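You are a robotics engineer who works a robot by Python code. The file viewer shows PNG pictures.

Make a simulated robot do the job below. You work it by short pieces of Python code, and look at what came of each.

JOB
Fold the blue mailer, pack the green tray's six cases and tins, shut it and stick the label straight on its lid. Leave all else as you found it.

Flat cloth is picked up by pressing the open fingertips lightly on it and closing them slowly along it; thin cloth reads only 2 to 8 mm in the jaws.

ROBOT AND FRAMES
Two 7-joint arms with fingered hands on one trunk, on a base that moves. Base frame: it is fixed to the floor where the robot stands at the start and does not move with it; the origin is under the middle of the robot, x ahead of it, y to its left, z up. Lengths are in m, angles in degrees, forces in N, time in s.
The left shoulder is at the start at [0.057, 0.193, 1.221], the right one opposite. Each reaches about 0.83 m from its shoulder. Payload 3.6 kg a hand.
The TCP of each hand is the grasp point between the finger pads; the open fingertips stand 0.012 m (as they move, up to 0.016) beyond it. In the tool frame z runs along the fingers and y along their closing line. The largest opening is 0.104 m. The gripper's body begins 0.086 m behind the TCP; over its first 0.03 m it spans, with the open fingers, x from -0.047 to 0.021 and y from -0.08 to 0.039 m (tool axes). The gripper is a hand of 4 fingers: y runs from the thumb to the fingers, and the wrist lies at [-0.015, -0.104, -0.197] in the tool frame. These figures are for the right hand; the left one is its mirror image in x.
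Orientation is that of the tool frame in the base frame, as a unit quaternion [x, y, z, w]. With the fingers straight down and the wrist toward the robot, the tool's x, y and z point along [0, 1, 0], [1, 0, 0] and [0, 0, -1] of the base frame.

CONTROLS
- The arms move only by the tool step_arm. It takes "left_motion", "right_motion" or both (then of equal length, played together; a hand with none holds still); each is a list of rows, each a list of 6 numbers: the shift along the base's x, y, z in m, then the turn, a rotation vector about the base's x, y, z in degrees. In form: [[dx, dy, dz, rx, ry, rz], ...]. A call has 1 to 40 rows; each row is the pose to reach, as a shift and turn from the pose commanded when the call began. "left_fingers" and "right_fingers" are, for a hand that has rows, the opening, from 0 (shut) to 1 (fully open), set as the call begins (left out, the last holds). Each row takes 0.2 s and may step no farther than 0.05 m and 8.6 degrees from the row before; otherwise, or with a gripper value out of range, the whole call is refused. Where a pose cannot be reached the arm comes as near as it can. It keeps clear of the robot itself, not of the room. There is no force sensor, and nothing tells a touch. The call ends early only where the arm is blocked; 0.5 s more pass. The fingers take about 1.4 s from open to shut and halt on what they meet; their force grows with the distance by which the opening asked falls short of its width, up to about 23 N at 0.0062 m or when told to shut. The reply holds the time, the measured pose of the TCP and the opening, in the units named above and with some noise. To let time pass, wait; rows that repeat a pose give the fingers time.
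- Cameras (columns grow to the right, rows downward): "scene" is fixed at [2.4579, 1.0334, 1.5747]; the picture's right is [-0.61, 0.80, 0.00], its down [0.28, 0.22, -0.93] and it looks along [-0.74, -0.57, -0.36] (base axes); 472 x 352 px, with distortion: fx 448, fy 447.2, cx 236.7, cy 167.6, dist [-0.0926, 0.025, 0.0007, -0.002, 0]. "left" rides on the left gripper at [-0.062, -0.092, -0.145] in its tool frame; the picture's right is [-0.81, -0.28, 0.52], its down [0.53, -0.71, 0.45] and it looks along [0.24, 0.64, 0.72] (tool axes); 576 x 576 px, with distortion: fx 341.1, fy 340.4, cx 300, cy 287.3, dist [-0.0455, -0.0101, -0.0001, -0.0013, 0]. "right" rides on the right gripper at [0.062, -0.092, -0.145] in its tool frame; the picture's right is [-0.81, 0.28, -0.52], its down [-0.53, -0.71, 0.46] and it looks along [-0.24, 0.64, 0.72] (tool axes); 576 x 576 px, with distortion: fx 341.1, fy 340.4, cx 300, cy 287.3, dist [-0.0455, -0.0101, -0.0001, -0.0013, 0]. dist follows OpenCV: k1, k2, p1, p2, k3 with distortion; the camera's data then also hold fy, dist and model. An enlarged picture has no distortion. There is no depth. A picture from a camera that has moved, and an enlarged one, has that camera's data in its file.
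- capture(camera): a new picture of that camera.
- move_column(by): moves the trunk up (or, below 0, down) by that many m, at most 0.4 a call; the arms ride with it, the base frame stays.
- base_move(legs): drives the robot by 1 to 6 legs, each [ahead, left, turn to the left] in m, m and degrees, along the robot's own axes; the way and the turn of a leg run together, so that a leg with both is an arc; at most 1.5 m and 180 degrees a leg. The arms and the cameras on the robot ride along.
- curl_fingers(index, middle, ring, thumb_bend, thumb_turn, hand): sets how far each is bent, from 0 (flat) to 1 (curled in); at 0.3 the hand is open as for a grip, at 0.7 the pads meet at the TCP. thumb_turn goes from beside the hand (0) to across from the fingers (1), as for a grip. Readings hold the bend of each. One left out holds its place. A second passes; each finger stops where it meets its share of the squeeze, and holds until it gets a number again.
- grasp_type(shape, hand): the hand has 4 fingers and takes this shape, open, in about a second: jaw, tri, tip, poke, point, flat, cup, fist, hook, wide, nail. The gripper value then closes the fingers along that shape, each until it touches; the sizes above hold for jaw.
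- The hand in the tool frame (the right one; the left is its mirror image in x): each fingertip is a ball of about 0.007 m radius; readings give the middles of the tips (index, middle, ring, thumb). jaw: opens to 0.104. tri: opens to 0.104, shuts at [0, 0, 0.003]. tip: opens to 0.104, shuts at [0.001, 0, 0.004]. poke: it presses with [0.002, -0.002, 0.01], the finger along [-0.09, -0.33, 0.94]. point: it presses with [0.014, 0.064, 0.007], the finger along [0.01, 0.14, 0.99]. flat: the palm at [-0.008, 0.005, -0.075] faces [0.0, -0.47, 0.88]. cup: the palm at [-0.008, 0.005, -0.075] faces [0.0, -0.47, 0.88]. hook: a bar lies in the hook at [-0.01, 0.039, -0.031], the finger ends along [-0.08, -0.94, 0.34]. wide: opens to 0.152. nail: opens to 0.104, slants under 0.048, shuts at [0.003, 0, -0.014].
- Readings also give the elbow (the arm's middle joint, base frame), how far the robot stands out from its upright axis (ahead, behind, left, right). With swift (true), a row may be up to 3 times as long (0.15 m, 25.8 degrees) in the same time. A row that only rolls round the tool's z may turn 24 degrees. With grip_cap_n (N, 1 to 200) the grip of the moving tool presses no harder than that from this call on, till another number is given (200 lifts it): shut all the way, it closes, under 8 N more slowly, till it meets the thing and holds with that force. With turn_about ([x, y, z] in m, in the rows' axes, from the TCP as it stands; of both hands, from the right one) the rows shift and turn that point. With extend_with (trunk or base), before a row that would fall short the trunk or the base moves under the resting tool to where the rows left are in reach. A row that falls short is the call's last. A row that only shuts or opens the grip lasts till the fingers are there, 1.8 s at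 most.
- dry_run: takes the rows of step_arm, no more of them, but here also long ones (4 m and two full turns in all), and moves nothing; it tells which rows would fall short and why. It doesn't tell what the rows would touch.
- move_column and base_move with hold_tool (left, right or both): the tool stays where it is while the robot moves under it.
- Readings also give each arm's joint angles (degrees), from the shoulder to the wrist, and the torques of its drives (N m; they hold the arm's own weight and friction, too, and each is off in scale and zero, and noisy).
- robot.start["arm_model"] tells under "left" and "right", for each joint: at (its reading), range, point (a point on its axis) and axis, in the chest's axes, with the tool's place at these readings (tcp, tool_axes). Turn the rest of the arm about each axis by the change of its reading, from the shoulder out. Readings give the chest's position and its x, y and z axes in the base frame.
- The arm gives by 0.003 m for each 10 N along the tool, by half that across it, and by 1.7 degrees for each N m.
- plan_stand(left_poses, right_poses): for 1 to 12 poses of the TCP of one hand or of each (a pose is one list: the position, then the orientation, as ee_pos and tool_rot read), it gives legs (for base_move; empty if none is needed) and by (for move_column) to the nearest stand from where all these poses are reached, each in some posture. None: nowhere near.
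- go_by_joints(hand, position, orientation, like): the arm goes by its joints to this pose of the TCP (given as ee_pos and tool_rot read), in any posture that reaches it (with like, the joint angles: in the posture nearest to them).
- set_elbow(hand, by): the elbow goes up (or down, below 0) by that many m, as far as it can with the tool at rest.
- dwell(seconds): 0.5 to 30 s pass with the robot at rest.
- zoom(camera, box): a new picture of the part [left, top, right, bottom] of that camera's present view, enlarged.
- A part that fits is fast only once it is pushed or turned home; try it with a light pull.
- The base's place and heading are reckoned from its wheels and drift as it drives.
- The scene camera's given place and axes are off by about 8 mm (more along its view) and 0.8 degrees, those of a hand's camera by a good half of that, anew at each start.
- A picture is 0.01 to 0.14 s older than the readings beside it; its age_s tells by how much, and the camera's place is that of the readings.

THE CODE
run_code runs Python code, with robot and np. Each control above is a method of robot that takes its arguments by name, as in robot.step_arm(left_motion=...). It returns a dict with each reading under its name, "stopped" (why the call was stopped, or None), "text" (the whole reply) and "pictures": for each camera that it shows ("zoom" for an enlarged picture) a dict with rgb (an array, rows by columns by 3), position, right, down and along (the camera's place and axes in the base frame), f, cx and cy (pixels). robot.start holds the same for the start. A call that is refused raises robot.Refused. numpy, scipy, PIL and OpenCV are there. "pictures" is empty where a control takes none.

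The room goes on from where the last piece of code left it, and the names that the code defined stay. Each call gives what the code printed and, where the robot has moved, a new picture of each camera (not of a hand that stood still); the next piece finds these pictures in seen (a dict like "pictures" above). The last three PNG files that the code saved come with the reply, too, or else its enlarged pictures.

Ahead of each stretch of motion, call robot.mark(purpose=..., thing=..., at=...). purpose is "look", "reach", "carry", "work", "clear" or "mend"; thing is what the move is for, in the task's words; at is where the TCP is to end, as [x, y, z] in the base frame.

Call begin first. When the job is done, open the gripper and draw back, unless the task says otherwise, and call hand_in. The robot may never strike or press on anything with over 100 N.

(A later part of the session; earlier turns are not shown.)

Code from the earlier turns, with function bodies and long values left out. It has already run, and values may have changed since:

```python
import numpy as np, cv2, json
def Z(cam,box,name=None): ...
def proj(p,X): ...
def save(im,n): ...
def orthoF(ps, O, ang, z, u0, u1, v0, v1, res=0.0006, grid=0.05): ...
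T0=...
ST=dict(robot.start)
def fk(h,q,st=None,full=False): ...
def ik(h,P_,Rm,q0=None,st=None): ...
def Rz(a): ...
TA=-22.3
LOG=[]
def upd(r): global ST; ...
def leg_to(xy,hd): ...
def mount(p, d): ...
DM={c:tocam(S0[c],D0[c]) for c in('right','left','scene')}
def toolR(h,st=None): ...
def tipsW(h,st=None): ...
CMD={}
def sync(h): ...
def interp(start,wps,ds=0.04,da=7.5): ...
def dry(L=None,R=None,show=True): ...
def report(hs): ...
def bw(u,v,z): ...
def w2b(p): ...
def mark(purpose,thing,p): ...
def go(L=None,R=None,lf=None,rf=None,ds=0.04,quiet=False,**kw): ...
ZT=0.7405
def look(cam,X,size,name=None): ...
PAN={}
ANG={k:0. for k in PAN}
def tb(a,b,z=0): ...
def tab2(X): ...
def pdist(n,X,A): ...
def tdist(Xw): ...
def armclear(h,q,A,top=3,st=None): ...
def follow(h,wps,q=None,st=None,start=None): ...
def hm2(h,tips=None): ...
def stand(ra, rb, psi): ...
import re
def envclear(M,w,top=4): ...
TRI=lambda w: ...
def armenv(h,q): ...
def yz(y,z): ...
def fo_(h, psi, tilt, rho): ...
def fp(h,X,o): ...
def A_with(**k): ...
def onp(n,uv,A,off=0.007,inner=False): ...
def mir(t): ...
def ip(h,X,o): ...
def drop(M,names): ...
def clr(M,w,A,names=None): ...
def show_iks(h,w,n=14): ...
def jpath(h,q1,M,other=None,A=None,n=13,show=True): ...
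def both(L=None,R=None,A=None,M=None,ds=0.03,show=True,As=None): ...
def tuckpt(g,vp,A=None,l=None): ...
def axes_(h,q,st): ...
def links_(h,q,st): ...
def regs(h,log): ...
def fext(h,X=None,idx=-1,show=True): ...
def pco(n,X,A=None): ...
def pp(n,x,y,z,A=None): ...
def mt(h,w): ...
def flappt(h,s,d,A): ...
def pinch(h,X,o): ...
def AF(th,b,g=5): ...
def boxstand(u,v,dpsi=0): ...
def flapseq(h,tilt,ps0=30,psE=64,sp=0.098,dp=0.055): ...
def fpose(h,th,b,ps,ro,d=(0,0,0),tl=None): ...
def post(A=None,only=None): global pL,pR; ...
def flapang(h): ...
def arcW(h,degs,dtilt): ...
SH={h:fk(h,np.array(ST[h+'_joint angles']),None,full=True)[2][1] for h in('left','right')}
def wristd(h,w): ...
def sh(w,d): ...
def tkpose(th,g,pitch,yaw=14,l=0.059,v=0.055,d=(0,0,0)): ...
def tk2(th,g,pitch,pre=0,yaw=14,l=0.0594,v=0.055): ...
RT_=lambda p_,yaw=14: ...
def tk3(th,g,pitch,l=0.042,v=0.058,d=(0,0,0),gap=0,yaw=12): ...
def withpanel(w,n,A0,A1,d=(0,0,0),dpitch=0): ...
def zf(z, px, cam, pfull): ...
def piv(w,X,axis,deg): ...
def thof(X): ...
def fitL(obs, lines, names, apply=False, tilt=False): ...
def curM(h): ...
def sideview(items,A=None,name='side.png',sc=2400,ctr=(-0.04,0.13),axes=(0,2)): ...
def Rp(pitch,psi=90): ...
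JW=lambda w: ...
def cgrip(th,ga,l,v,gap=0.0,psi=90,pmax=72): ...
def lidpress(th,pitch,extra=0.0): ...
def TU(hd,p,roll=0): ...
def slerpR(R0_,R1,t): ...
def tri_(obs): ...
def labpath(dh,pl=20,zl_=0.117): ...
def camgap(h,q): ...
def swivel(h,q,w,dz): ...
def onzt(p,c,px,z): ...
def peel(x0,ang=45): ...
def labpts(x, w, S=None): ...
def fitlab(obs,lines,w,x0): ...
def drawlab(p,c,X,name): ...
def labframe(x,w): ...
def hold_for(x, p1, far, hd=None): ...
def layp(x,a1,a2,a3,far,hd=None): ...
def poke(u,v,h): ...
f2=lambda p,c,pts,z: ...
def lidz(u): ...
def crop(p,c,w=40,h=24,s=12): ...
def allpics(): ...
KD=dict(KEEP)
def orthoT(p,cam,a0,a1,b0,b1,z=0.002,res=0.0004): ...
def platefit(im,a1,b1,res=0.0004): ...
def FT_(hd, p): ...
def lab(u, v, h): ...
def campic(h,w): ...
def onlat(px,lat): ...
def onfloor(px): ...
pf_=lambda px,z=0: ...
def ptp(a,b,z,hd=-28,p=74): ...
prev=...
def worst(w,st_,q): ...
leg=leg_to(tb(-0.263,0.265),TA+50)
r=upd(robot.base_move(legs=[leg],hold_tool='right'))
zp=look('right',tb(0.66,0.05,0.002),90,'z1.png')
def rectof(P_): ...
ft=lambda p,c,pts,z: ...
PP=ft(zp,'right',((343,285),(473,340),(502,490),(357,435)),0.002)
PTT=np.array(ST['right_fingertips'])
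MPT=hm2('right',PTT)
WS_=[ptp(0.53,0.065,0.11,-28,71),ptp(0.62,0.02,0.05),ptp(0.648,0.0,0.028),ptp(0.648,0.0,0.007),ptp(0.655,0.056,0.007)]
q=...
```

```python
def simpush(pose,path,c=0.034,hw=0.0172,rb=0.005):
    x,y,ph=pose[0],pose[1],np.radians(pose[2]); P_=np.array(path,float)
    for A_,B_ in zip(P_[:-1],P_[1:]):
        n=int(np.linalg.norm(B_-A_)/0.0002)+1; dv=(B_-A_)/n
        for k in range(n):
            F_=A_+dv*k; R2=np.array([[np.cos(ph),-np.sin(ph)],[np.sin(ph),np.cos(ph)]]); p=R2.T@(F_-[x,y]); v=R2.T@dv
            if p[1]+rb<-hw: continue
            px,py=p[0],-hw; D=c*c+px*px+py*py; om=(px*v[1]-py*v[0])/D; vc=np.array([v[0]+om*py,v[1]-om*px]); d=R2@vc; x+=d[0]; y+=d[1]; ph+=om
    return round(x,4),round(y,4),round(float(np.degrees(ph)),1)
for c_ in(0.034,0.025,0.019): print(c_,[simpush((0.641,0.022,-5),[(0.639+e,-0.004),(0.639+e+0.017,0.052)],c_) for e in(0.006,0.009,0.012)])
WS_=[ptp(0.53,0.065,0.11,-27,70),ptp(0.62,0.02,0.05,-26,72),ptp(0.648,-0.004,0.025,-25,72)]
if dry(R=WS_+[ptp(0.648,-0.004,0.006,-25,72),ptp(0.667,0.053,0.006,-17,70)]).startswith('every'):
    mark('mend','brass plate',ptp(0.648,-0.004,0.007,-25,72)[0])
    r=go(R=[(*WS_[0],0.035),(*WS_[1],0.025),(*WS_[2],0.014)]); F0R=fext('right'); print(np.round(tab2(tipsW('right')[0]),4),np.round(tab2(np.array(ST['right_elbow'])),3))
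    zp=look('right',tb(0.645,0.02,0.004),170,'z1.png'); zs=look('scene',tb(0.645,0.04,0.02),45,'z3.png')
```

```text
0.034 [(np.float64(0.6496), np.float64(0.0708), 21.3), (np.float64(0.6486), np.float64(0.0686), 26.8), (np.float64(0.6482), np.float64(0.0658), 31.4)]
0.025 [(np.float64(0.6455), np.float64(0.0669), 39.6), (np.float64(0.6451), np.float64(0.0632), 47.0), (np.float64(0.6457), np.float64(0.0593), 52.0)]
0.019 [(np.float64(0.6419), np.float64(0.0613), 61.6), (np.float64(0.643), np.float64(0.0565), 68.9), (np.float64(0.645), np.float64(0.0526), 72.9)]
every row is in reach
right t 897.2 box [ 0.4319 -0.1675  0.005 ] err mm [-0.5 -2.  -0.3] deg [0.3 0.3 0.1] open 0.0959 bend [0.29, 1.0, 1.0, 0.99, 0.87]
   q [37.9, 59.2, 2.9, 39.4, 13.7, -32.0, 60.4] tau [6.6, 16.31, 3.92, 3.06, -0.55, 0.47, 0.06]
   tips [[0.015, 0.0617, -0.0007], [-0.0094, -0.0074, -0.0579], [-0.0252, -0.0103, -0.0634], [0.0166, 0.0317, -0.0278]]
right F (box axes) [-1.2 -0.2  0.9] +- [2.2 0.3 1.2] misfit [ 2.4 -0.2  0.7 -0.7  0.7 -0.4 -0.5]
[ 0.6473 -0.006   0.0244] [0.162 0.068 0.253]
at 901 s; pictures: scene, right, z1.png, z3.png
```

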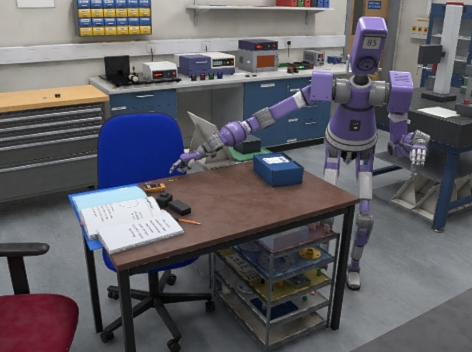

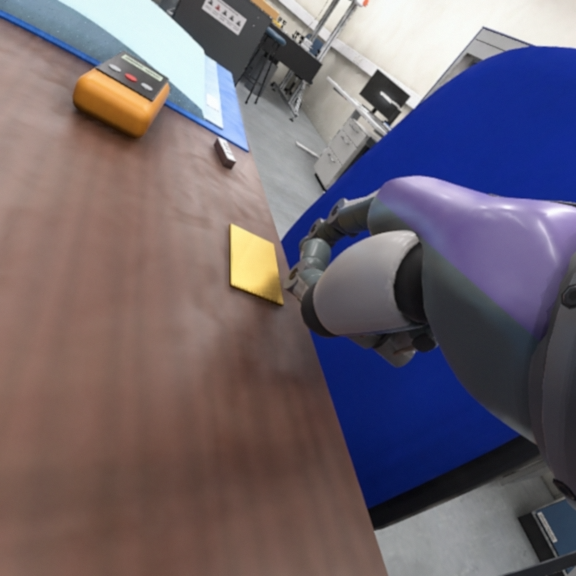

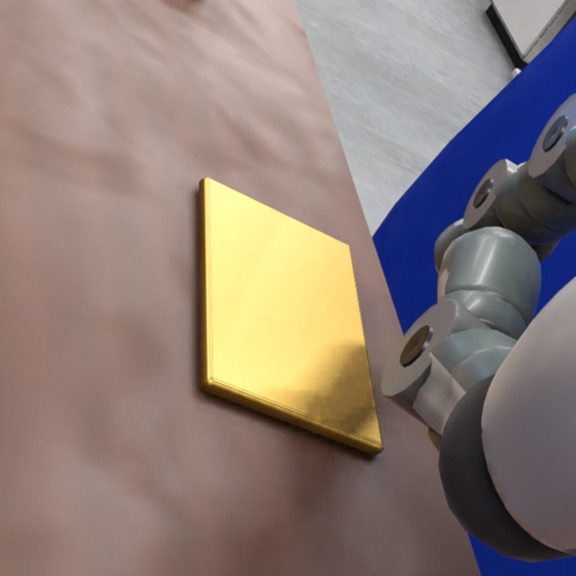

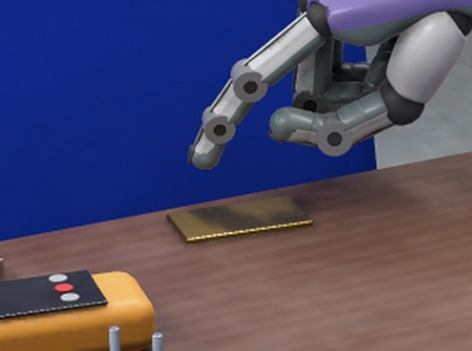

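```python
for z in(0.002,0.003,0.005): PP=ft(zp,'right',((204,178),(349,245),(381,446),(208,379)),z); print(z,rectof(PP))
PS=ft(zs,'scene',((187,238),(167,211),(288,197),(313,222)),0.002); print('scene',rectof(PS))
Xt=tipsW('right')[0]; print('tip px right',np.round(proj(mount(zp,DM['right']),Xt)[0]),'scene',np.round(proj(mount(zs,DM['scene']),Xt)[0]))
Y,e=tri_([(zp,'right',(460,245)),(zs,'scene',(205,155))]); print('tip tri',np.round(tab2(Y),4),e)
for a,b in(((204,178),(187,238)),((349,245),(167,211)),((381,446),(288,197)),((208,379),(313,222))):
    Y,e=tri_([(zp,'right',a),(zs,'scene',b)]); print(np.round(tab2(Y),4),e)
print('table edge',np.round(ft(zp,'right',((298,5),(373,237),(478,570)),0.0),4).tolist())
```

```text
0.002 ([0.6436, 0.02], -6.5, -5.7, [0.059, 0.034])
0.003 ([0.6422, 0.0209], -6.5, -5.7, [0.0584, 0.0337])
0.005 ([0.6393, 0.0226], -6.5, -5.7, [0.0574, 0.0331])
scene ([0.6447, 0.0346], -9.7, -4.9, [0.0581, 0.0343])
tip px right [460. 252.] scene [199. 144.]
tip tri [ 0.6465 -0.0032  0.0231] [3.2, 3.2]
[0.6724 0.0356 0.0001] [3.0, 3.0]
[0.6687 0.0023 0.0007] [3.0, 3.0]
[ 0.6111  0.0084 -0.0007] [3.5, 3.5]
[ 0.6137  0.0427 -0.0001] [3.9, 3.9]
table edge [[0.787, -0.0111], [0.682, -0.0108], [0.5907, -0.0099]]
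at 901 s; pictures: none, as the robot has not moved
```

```python
W_=[(*ptp(0.649,-0.005,0.0075,-25,72),0.006),(*ptp(0.657,0.024,0.0075,-21,71),0.004)]
if dry(R=[w[:2] for w in W_]).startswith('every'):
    mark('mend','brass plate',W_[-1][0])
    r=go(R=W_); fext('right'); print(np.round(tab2(tipsW('right')[0]),4))
    zp=look('right',tb(0.65,0.04,0.004),170,'z1.png'); zs=look('scene',tb(0.645,0.05,0.01),45,'z3.png')
```

```text
every row is in reach
right t 905.3 box [ 0.4391 -0.1412 -0.0141] err mm [ 2.  -0.5 -0.9] deg [-0.1  0.1 -0.1] open 0.0959 bend [0.29, 1.0, 1.0, 0.99, 0.87]
   q [47.7, 55.6, -1.3, 29.8, 9.8, -24.5, 56.6] tau [7.54, 14.42, 3.0, 3.44, -0.38, 0.51, 0.05]
   tips [[0.0132, 0.0626, 0.0002], [-0.0094, -0.0074, -0.0579], [-0.0252, -0.0103, -0.0634], [0.0166, 0.0317, -0.0278]]
right F (box axes) [-1.3  0.2  0.2] +- [3.5 0.4 1.9] misfit [ 2.5  1.2 -1.2 -0.6  0.8 -0.4 -1. ]
[0.6593 0.021  0.0059]
at 908 s; pictures: scene, right, z1.png, z3.png
```

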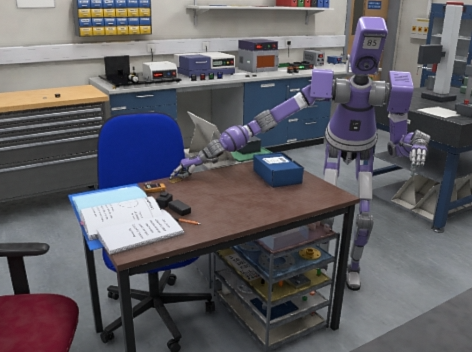

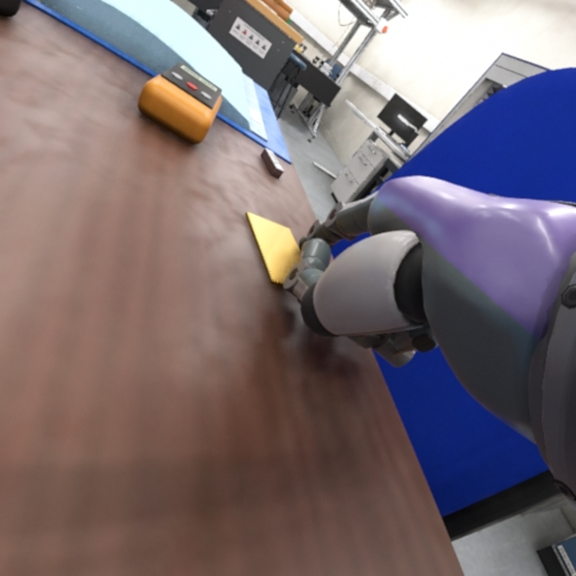

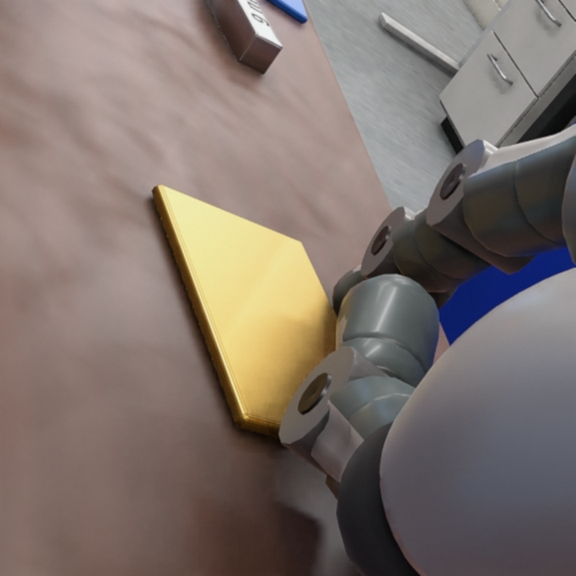

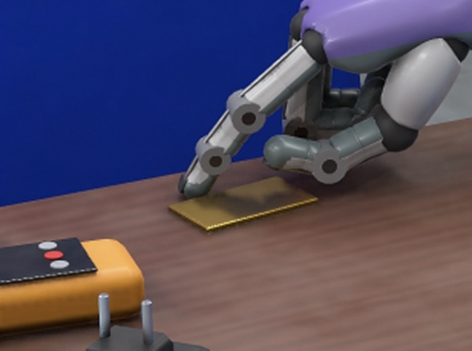

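```python
Q_=ft(zp,'right',((159,185),(301,241),(245,415)),0.0025); Q_=[Q_[0],Q_[1],Q_[1]+Q_[2]-Q_[0],Q_[2]]; cur=rectof(Q_); print(cur)
PS=ft(zs,'scene',((208,227),(168,206),(279,177),(318,198)),0.002); print('scene',rectof(PS))
tip=tab2(tipsW('right')[0])[:2]; ph=np.radians(cur[1]); print('tip in plate frame',np.round(Rz(-cur[1])[:2,:2]@(tip-cur[0]),4))
for c_ in(0.034,0.028,0.022): print(c_,simpush((0.6425,0.021,-6),[(0.649,-0.005),tuple(tip)],c_),[(da,simpush((*cur[0],cur[1]),[tuple(tip),(tip[0]+da,tip[1]+0.029)],c_)) for da in(0,0.005,0.01)])
```

```text
([0.6432, 0.0429], 8.7, 10.2, [0.058, 0.0339])
scene ([0.6463, 0.0567], 8.3, 11.2, [0.0587, 0.0323])
tip in plate frame [ 0.0126 -0.0241]
0.034 (np.float64(0.6474), np.float64(0.0416), 8.1) [(0, (np.float64(0.6396), np.float64(0.0653), 24.7)), (0.005, (np.float64(0.6438), np.float64(0.0642), 27.1)), (0.01, (np.float64(0.6481), np.float64(0.0635), 29.5))]
0.028 (np.float64(0.6461), np.float64(0.0406), 12.9) [(0, (np.float64(0.6386), np.float64(0.0636), 30.0)), (0.005, (np.float64(0.6429), np.float64(0.0623), 33.0)), (0.01, (np.float64(0.6472), np.float64(0.0613), 35.9))]
0.022 (np.float64(0.6443), np.float64(0.039), 20.3) [(0, (np.float64(0.6375), np.float64(0.0611), 37.9)), (0.005, (np.float64(0.6418), np.float64(0.0595), 41.5)), (0.01, (np.float64(0.6462), np.float64(0.0583), 44.8))]
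at 908 s; pictures: none, as the robot has not moved
```

```python
W_=[(*ptp(0.662,0.054,0.008,-17,70),0.004),(*ptp(0.662,0.051,0.014,-17,70),0.004),(*ptp(0.645,0.052,0.045,-17,70),0.018)]
if dry(R=[w[:2] for w in W_]).startswith('every'):
    mark('mend','brass plate',W_[0][0])
    r=go(R=W_); print(np.round(tab2(tipsW('right')[0]),4))
    zp=look('right',tb(0.65,0.06,0.004),170,'z1.png'); zn=look('scene',tb(0.655,0.08,0.0),79)
    save(np.hstack([orthoT(KD['T0.scene[0]'],'scene',0.56,0.74,-0.02,0.15),orthoT(zn,'scene',0.56,0.74,-0.02,0.15)]),'z3.png')
```

```text
every row is in reach
right t 913.3 box [ 0.4233 -0.1204  0.0216] err mm [ 1.7 -1.2 -1.6] deg [-0.  -0.1 -0.3] open 0.0 bend [0.29, 1.0, 1.0, 0.99, 0.87]
   q [29.1, 61.0, 3.7, 53.4, 12.6, -34.0, 65.1] tau [6.61, 16.45, 5.23, 2.17, -0.44, 0.57, -0.01]
   tips [[0.0139, 0.0631, 0.0002], [-0.0094, -0.0074, -0.0579], [-0.0252, -0.0103, -0.0634], [0.0166, 0.0317, -0.0278]]
[0.6476 0.0487 0.0431]
at 916 s; pictures: scene, right, z1.png, z3.png
```

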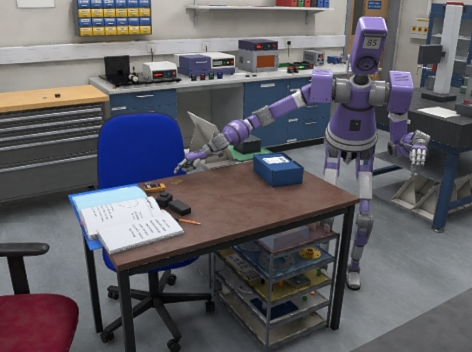

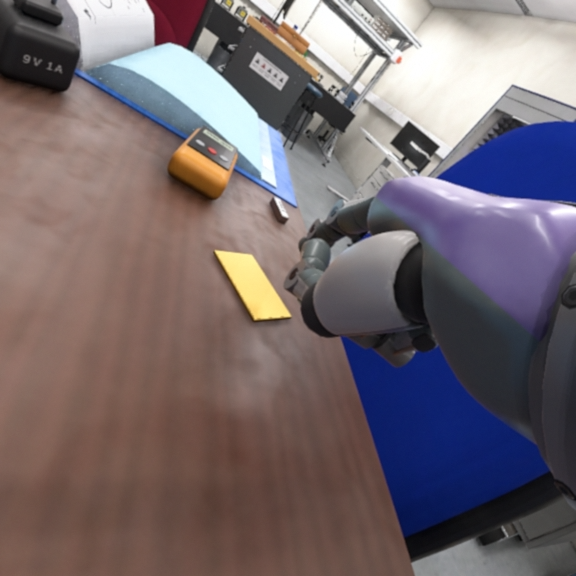

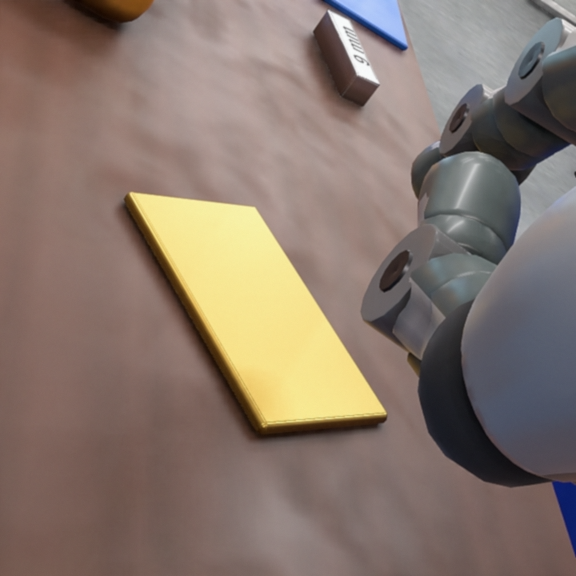

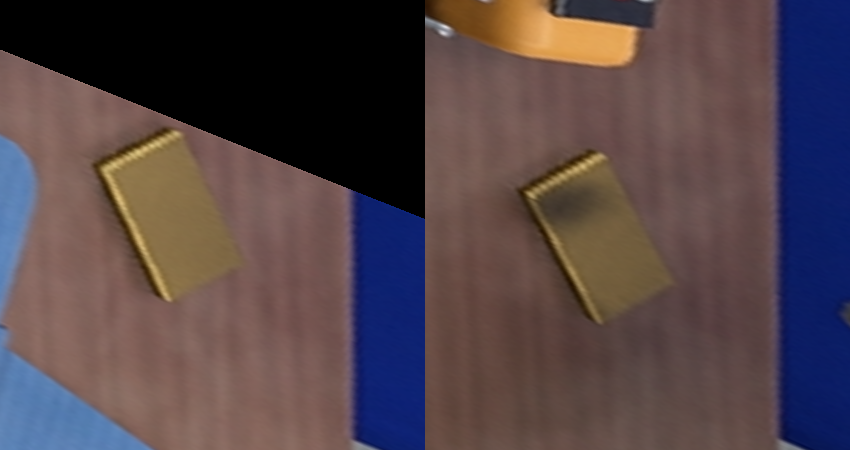

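```python
pS=robot.capture(camera='scene')['pictures']['scene']; p0=robot.start['pictures']['scene']
up=lambda im,s=2:cv2.resize(im,None,fx=s,fy=s,interpolation=cv2.INTER_CUBIC)
d=np.abs(cv2.GaussianBlur(pS['rgb'],(0,0),0.7).astype(int)-cv2.GaussianBlur(p0['rgb'],(0,0),0.7)).max(2); 
save(np.hstack([up(p0['rgb']),up(np.clip(d*4,0,255).astype(np.uint8)[...,None].repeat(3,2))]),'z1.png')
cr=lambda p:up(p['rgb'][165:260,65:215],6)
save(np.hstack([cr(p0),cr(pS)]),'z2.png')
print(len(T0['scene']))
tiles=[Z('scene',b) for b in([60,160,160,235],[130,160,230,235],[130,200,230,275])]
a_=orthoF([mount(p,DM['scene']) for p in T0['scene']],tb(0,0)[:2],TA,ZT+0.005,0.55,1.1,-0.05,0.66,res=0.0009,grid=0.1); b_=orthoF([mount(p,DM['scene']) for p in tiles],tb(0,0)[:2],TA,ZT+0.005,0.55,1.1,-0.05,0.66,res=0.0009,grid=0.1)
save(np.hstack([a_,b_]),'z3.png')
```

```text
4
at 920 s; pictures: z1.png, z2.png, z3.png
```

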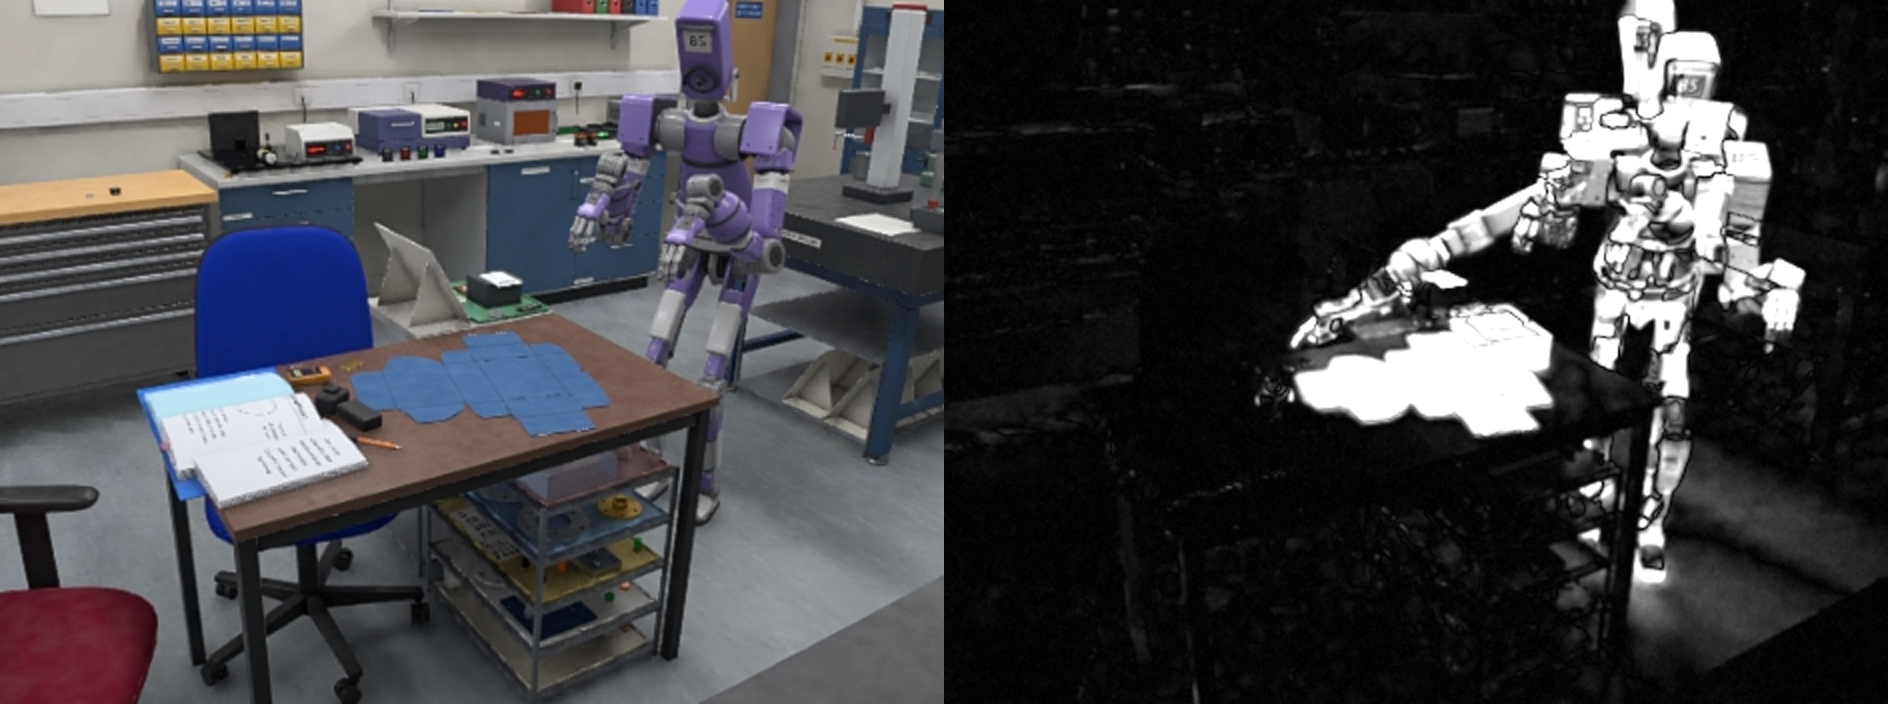

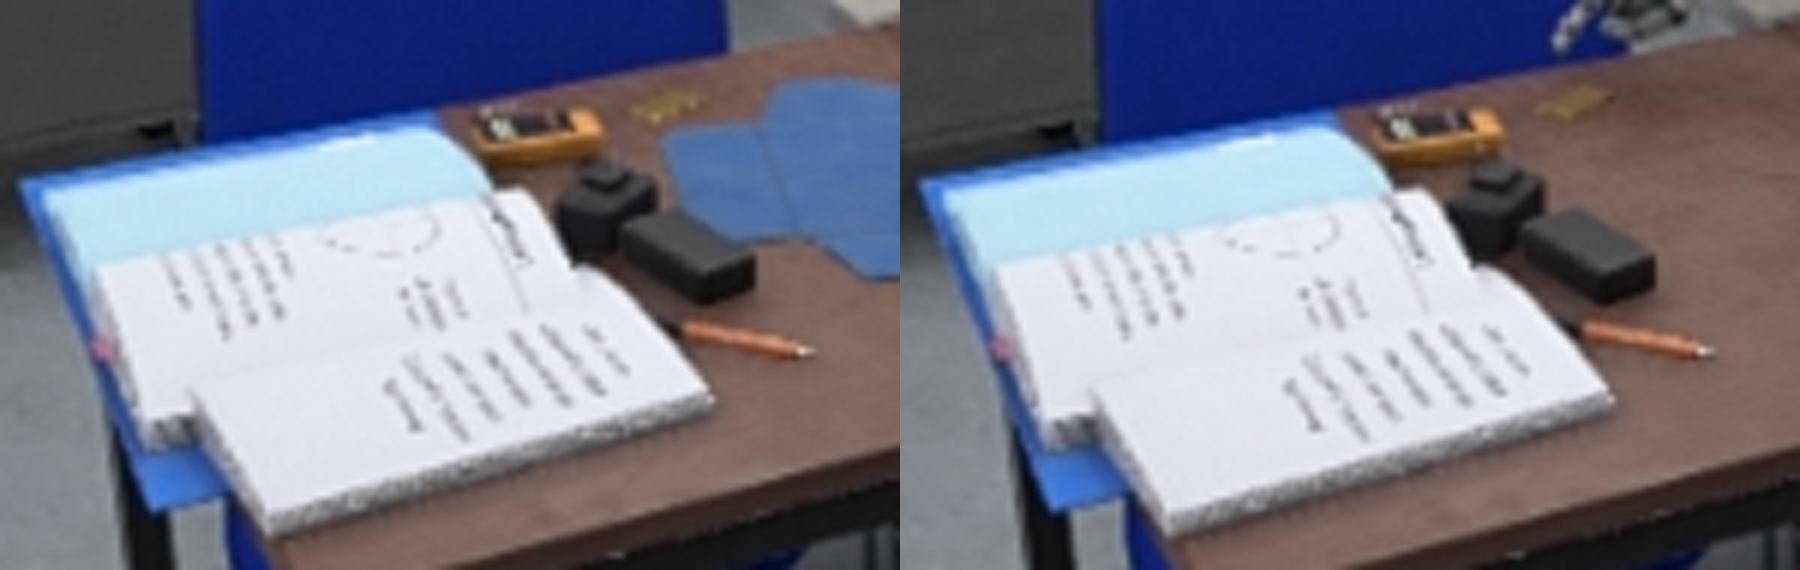

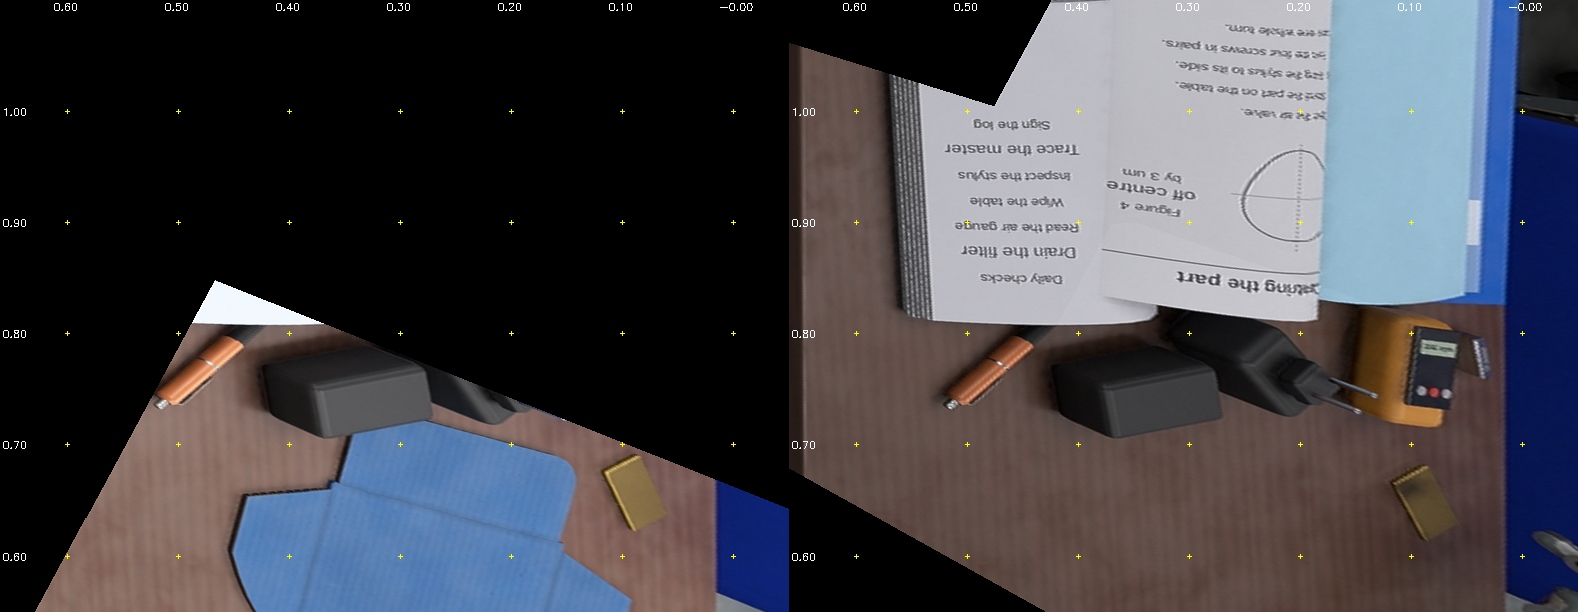

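```python
WS_=[ptp(0.55,0.09,0.13,-20,68),ptp(0.44,0.12,0.25,-20,58)]
MO3=hm2('right',JW(0.104))
for (q,e,an),w in zip(follow('right',interp(CMD['right'],WS_,0.05)),interp(CMD['right'],WS_,0.05)): print(np.round(q).astype(int),round(float(e),1),armclear('right',q,ANG,1)[0][0][0],armenv('right',q),envclear(MO3,w,1)[0],clr(MO3,w,ANG)[0])
if dry(R=WS_).startswith('every'):
    mark('clear','brass plate',WS_[-1][0])
    r=go(R=WS_,ds=0.035)
    if not r.get('stopped'): r=upd(robot.grasp_type(shape='jaw',hand='right')); report(['left','right'])
    zs=look('scene',bw(0,0,0.05),70,'z1.png'); z2=look('scene',tb(0.14,-0.18,0.05),90,'z2.png')
```

```text
[ 13  61  16  72  10 -45  71] 0.0 97 (54, 'easel', 'arm7') (71, 'easel', 'wrist') 123.2
[  3  59  27  87   9 -55  72] 0.0 105 (79, 'easel', 'arm8') (90, 'easel', 'ringw') 118.6
[ -3  57  33  99   7 -64  72] 0.0 116 (109, 'easel', 'arm8') (97, 'easel', 'ringw') 124.3
[ -7  53  39 109   5 -70  71] 0.0 128 (119, 'label', 'arm0') (95, 'easel', 'palm') 134.4
[-10  51  43 118   3 -75  71] 0.0 140 (116, 'label', 'arm0') (95, 'easel', 'palm') 131.9
[-12  49  46 127   1 -81  70] 0.0 150 (116, 'label', 'arm0') (103, 'easel', 'ring6') 121.7
[-13  47  48 135   0 -86  69] 0.0 159 (117, 'label', 'arm0') (102, 'easel', 'ringT') 120.3
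every row is in reach
right t 924.5 box [ 0.211  -0.0835  0.2168] err mm [-2.9 -1.4  0.1] deg [ 0.1 -0.2 -0. ] open 0.0 bend [0.29, 1.0, 1.0, 0.99, 0.87]
   q [-17.3, 48.5, 49.9, 135.4, 0.0, -85.9, 72.0] tau [1.75, 8.26, 6.15, 2.96, -0.94, 0.32, -0.01]
   tips [[0.0139, 0.0631, 0.0002], [-0.0094, -0.0074, -0.0579], [-0.0252, -0.0103, -0.0634], [0.0166, 0.0317, -0.0278]]
left t 925.7 box [-0.4094  0.4699  0.1596] err mm [ 0.1 -0.   0. ] deg [0. 0. 0.] open 0.0964 bend [0.31, 0.3, 0.3, 0.35, 0.97]
   q [9.0, 7.1, 19.5, 140.6, -139.3, 46.5, 158.2] tau [1.55, 2.92, 1.84, 6.05, 0.22, -0.9, 0.07]
   tips [[-0.0061, 0.0568, 0.0032], [0.011, 0.0583, 0.0042], [0.0285, 0.0599, 0.0005], [0.0001, -0.0588, 0.0015]]
right t 925.7 box [ 0.2126 -0.0828  0.2167] err mm [-1.3 -0.7 -0. ] deg [ 0.  -0.1 -0.1] open 0.097 bend [0.31, 0.33, 0.34, 0.18, 1.0]
   q [-17.2, 48.6, 49.8, 135.4, 0.2, -86.0, 71.9] tau [0.96, 7.68, 6.16, 3.04, -1.13, 0.36, 0.02]
   tips [[0.006, 0.0578, 0.0028], [-0.0109, 0.0552, 0.0033], [-0.0274, 0.0536, 0.0016], [0.0005, -0.0555, 0.0025]]
at 928 s; pictures: scene, right, z1.png, z2.png
```

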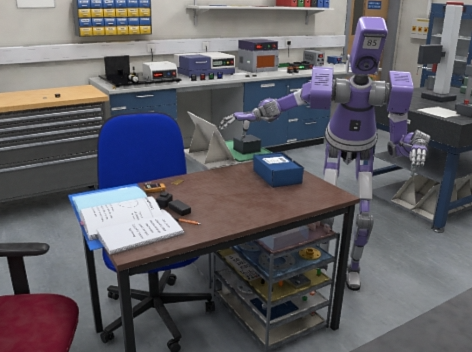

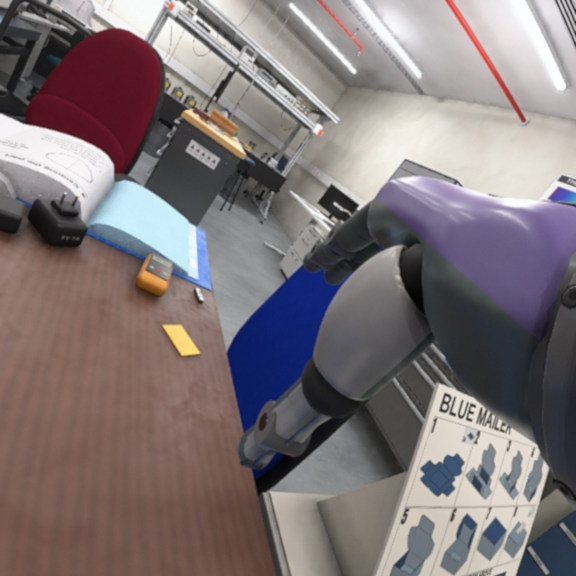

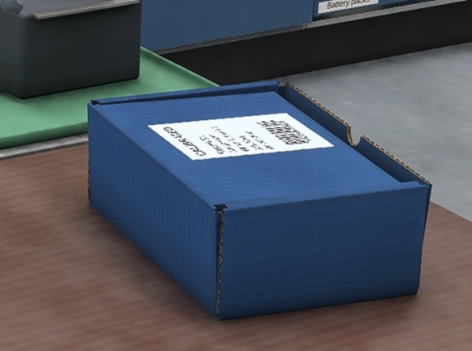

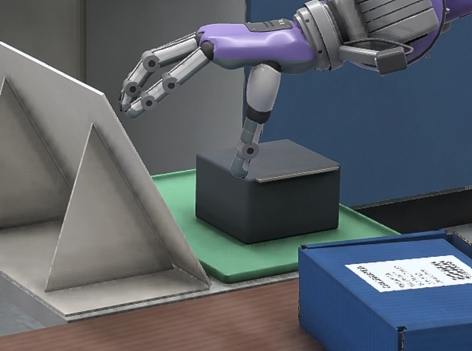

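```python
zs=look('scene',tb(0.1827,0.2336,0.05),75,'z1.png'); za=look('scene',bw(-0.08,0.115,0.05),36,'z2.png'); zb=look('scene',bw(-0.08,-0.11,0.075),30,'z3.png')
```

```text
at 932 s; pictures: z1.png, z2.png, z3.png
```

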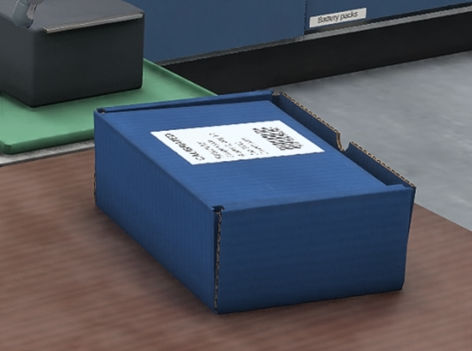

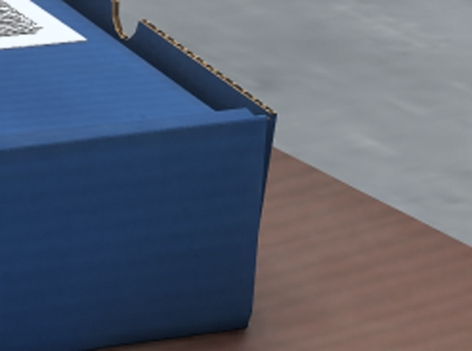

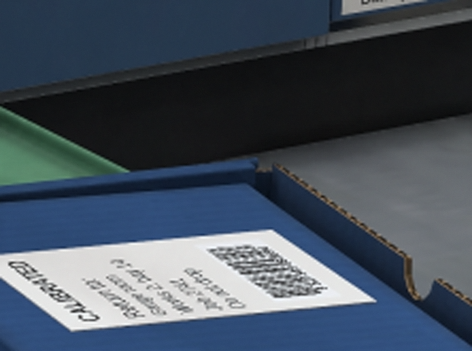

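Request:
hand_in()

```text
Handed in.
```

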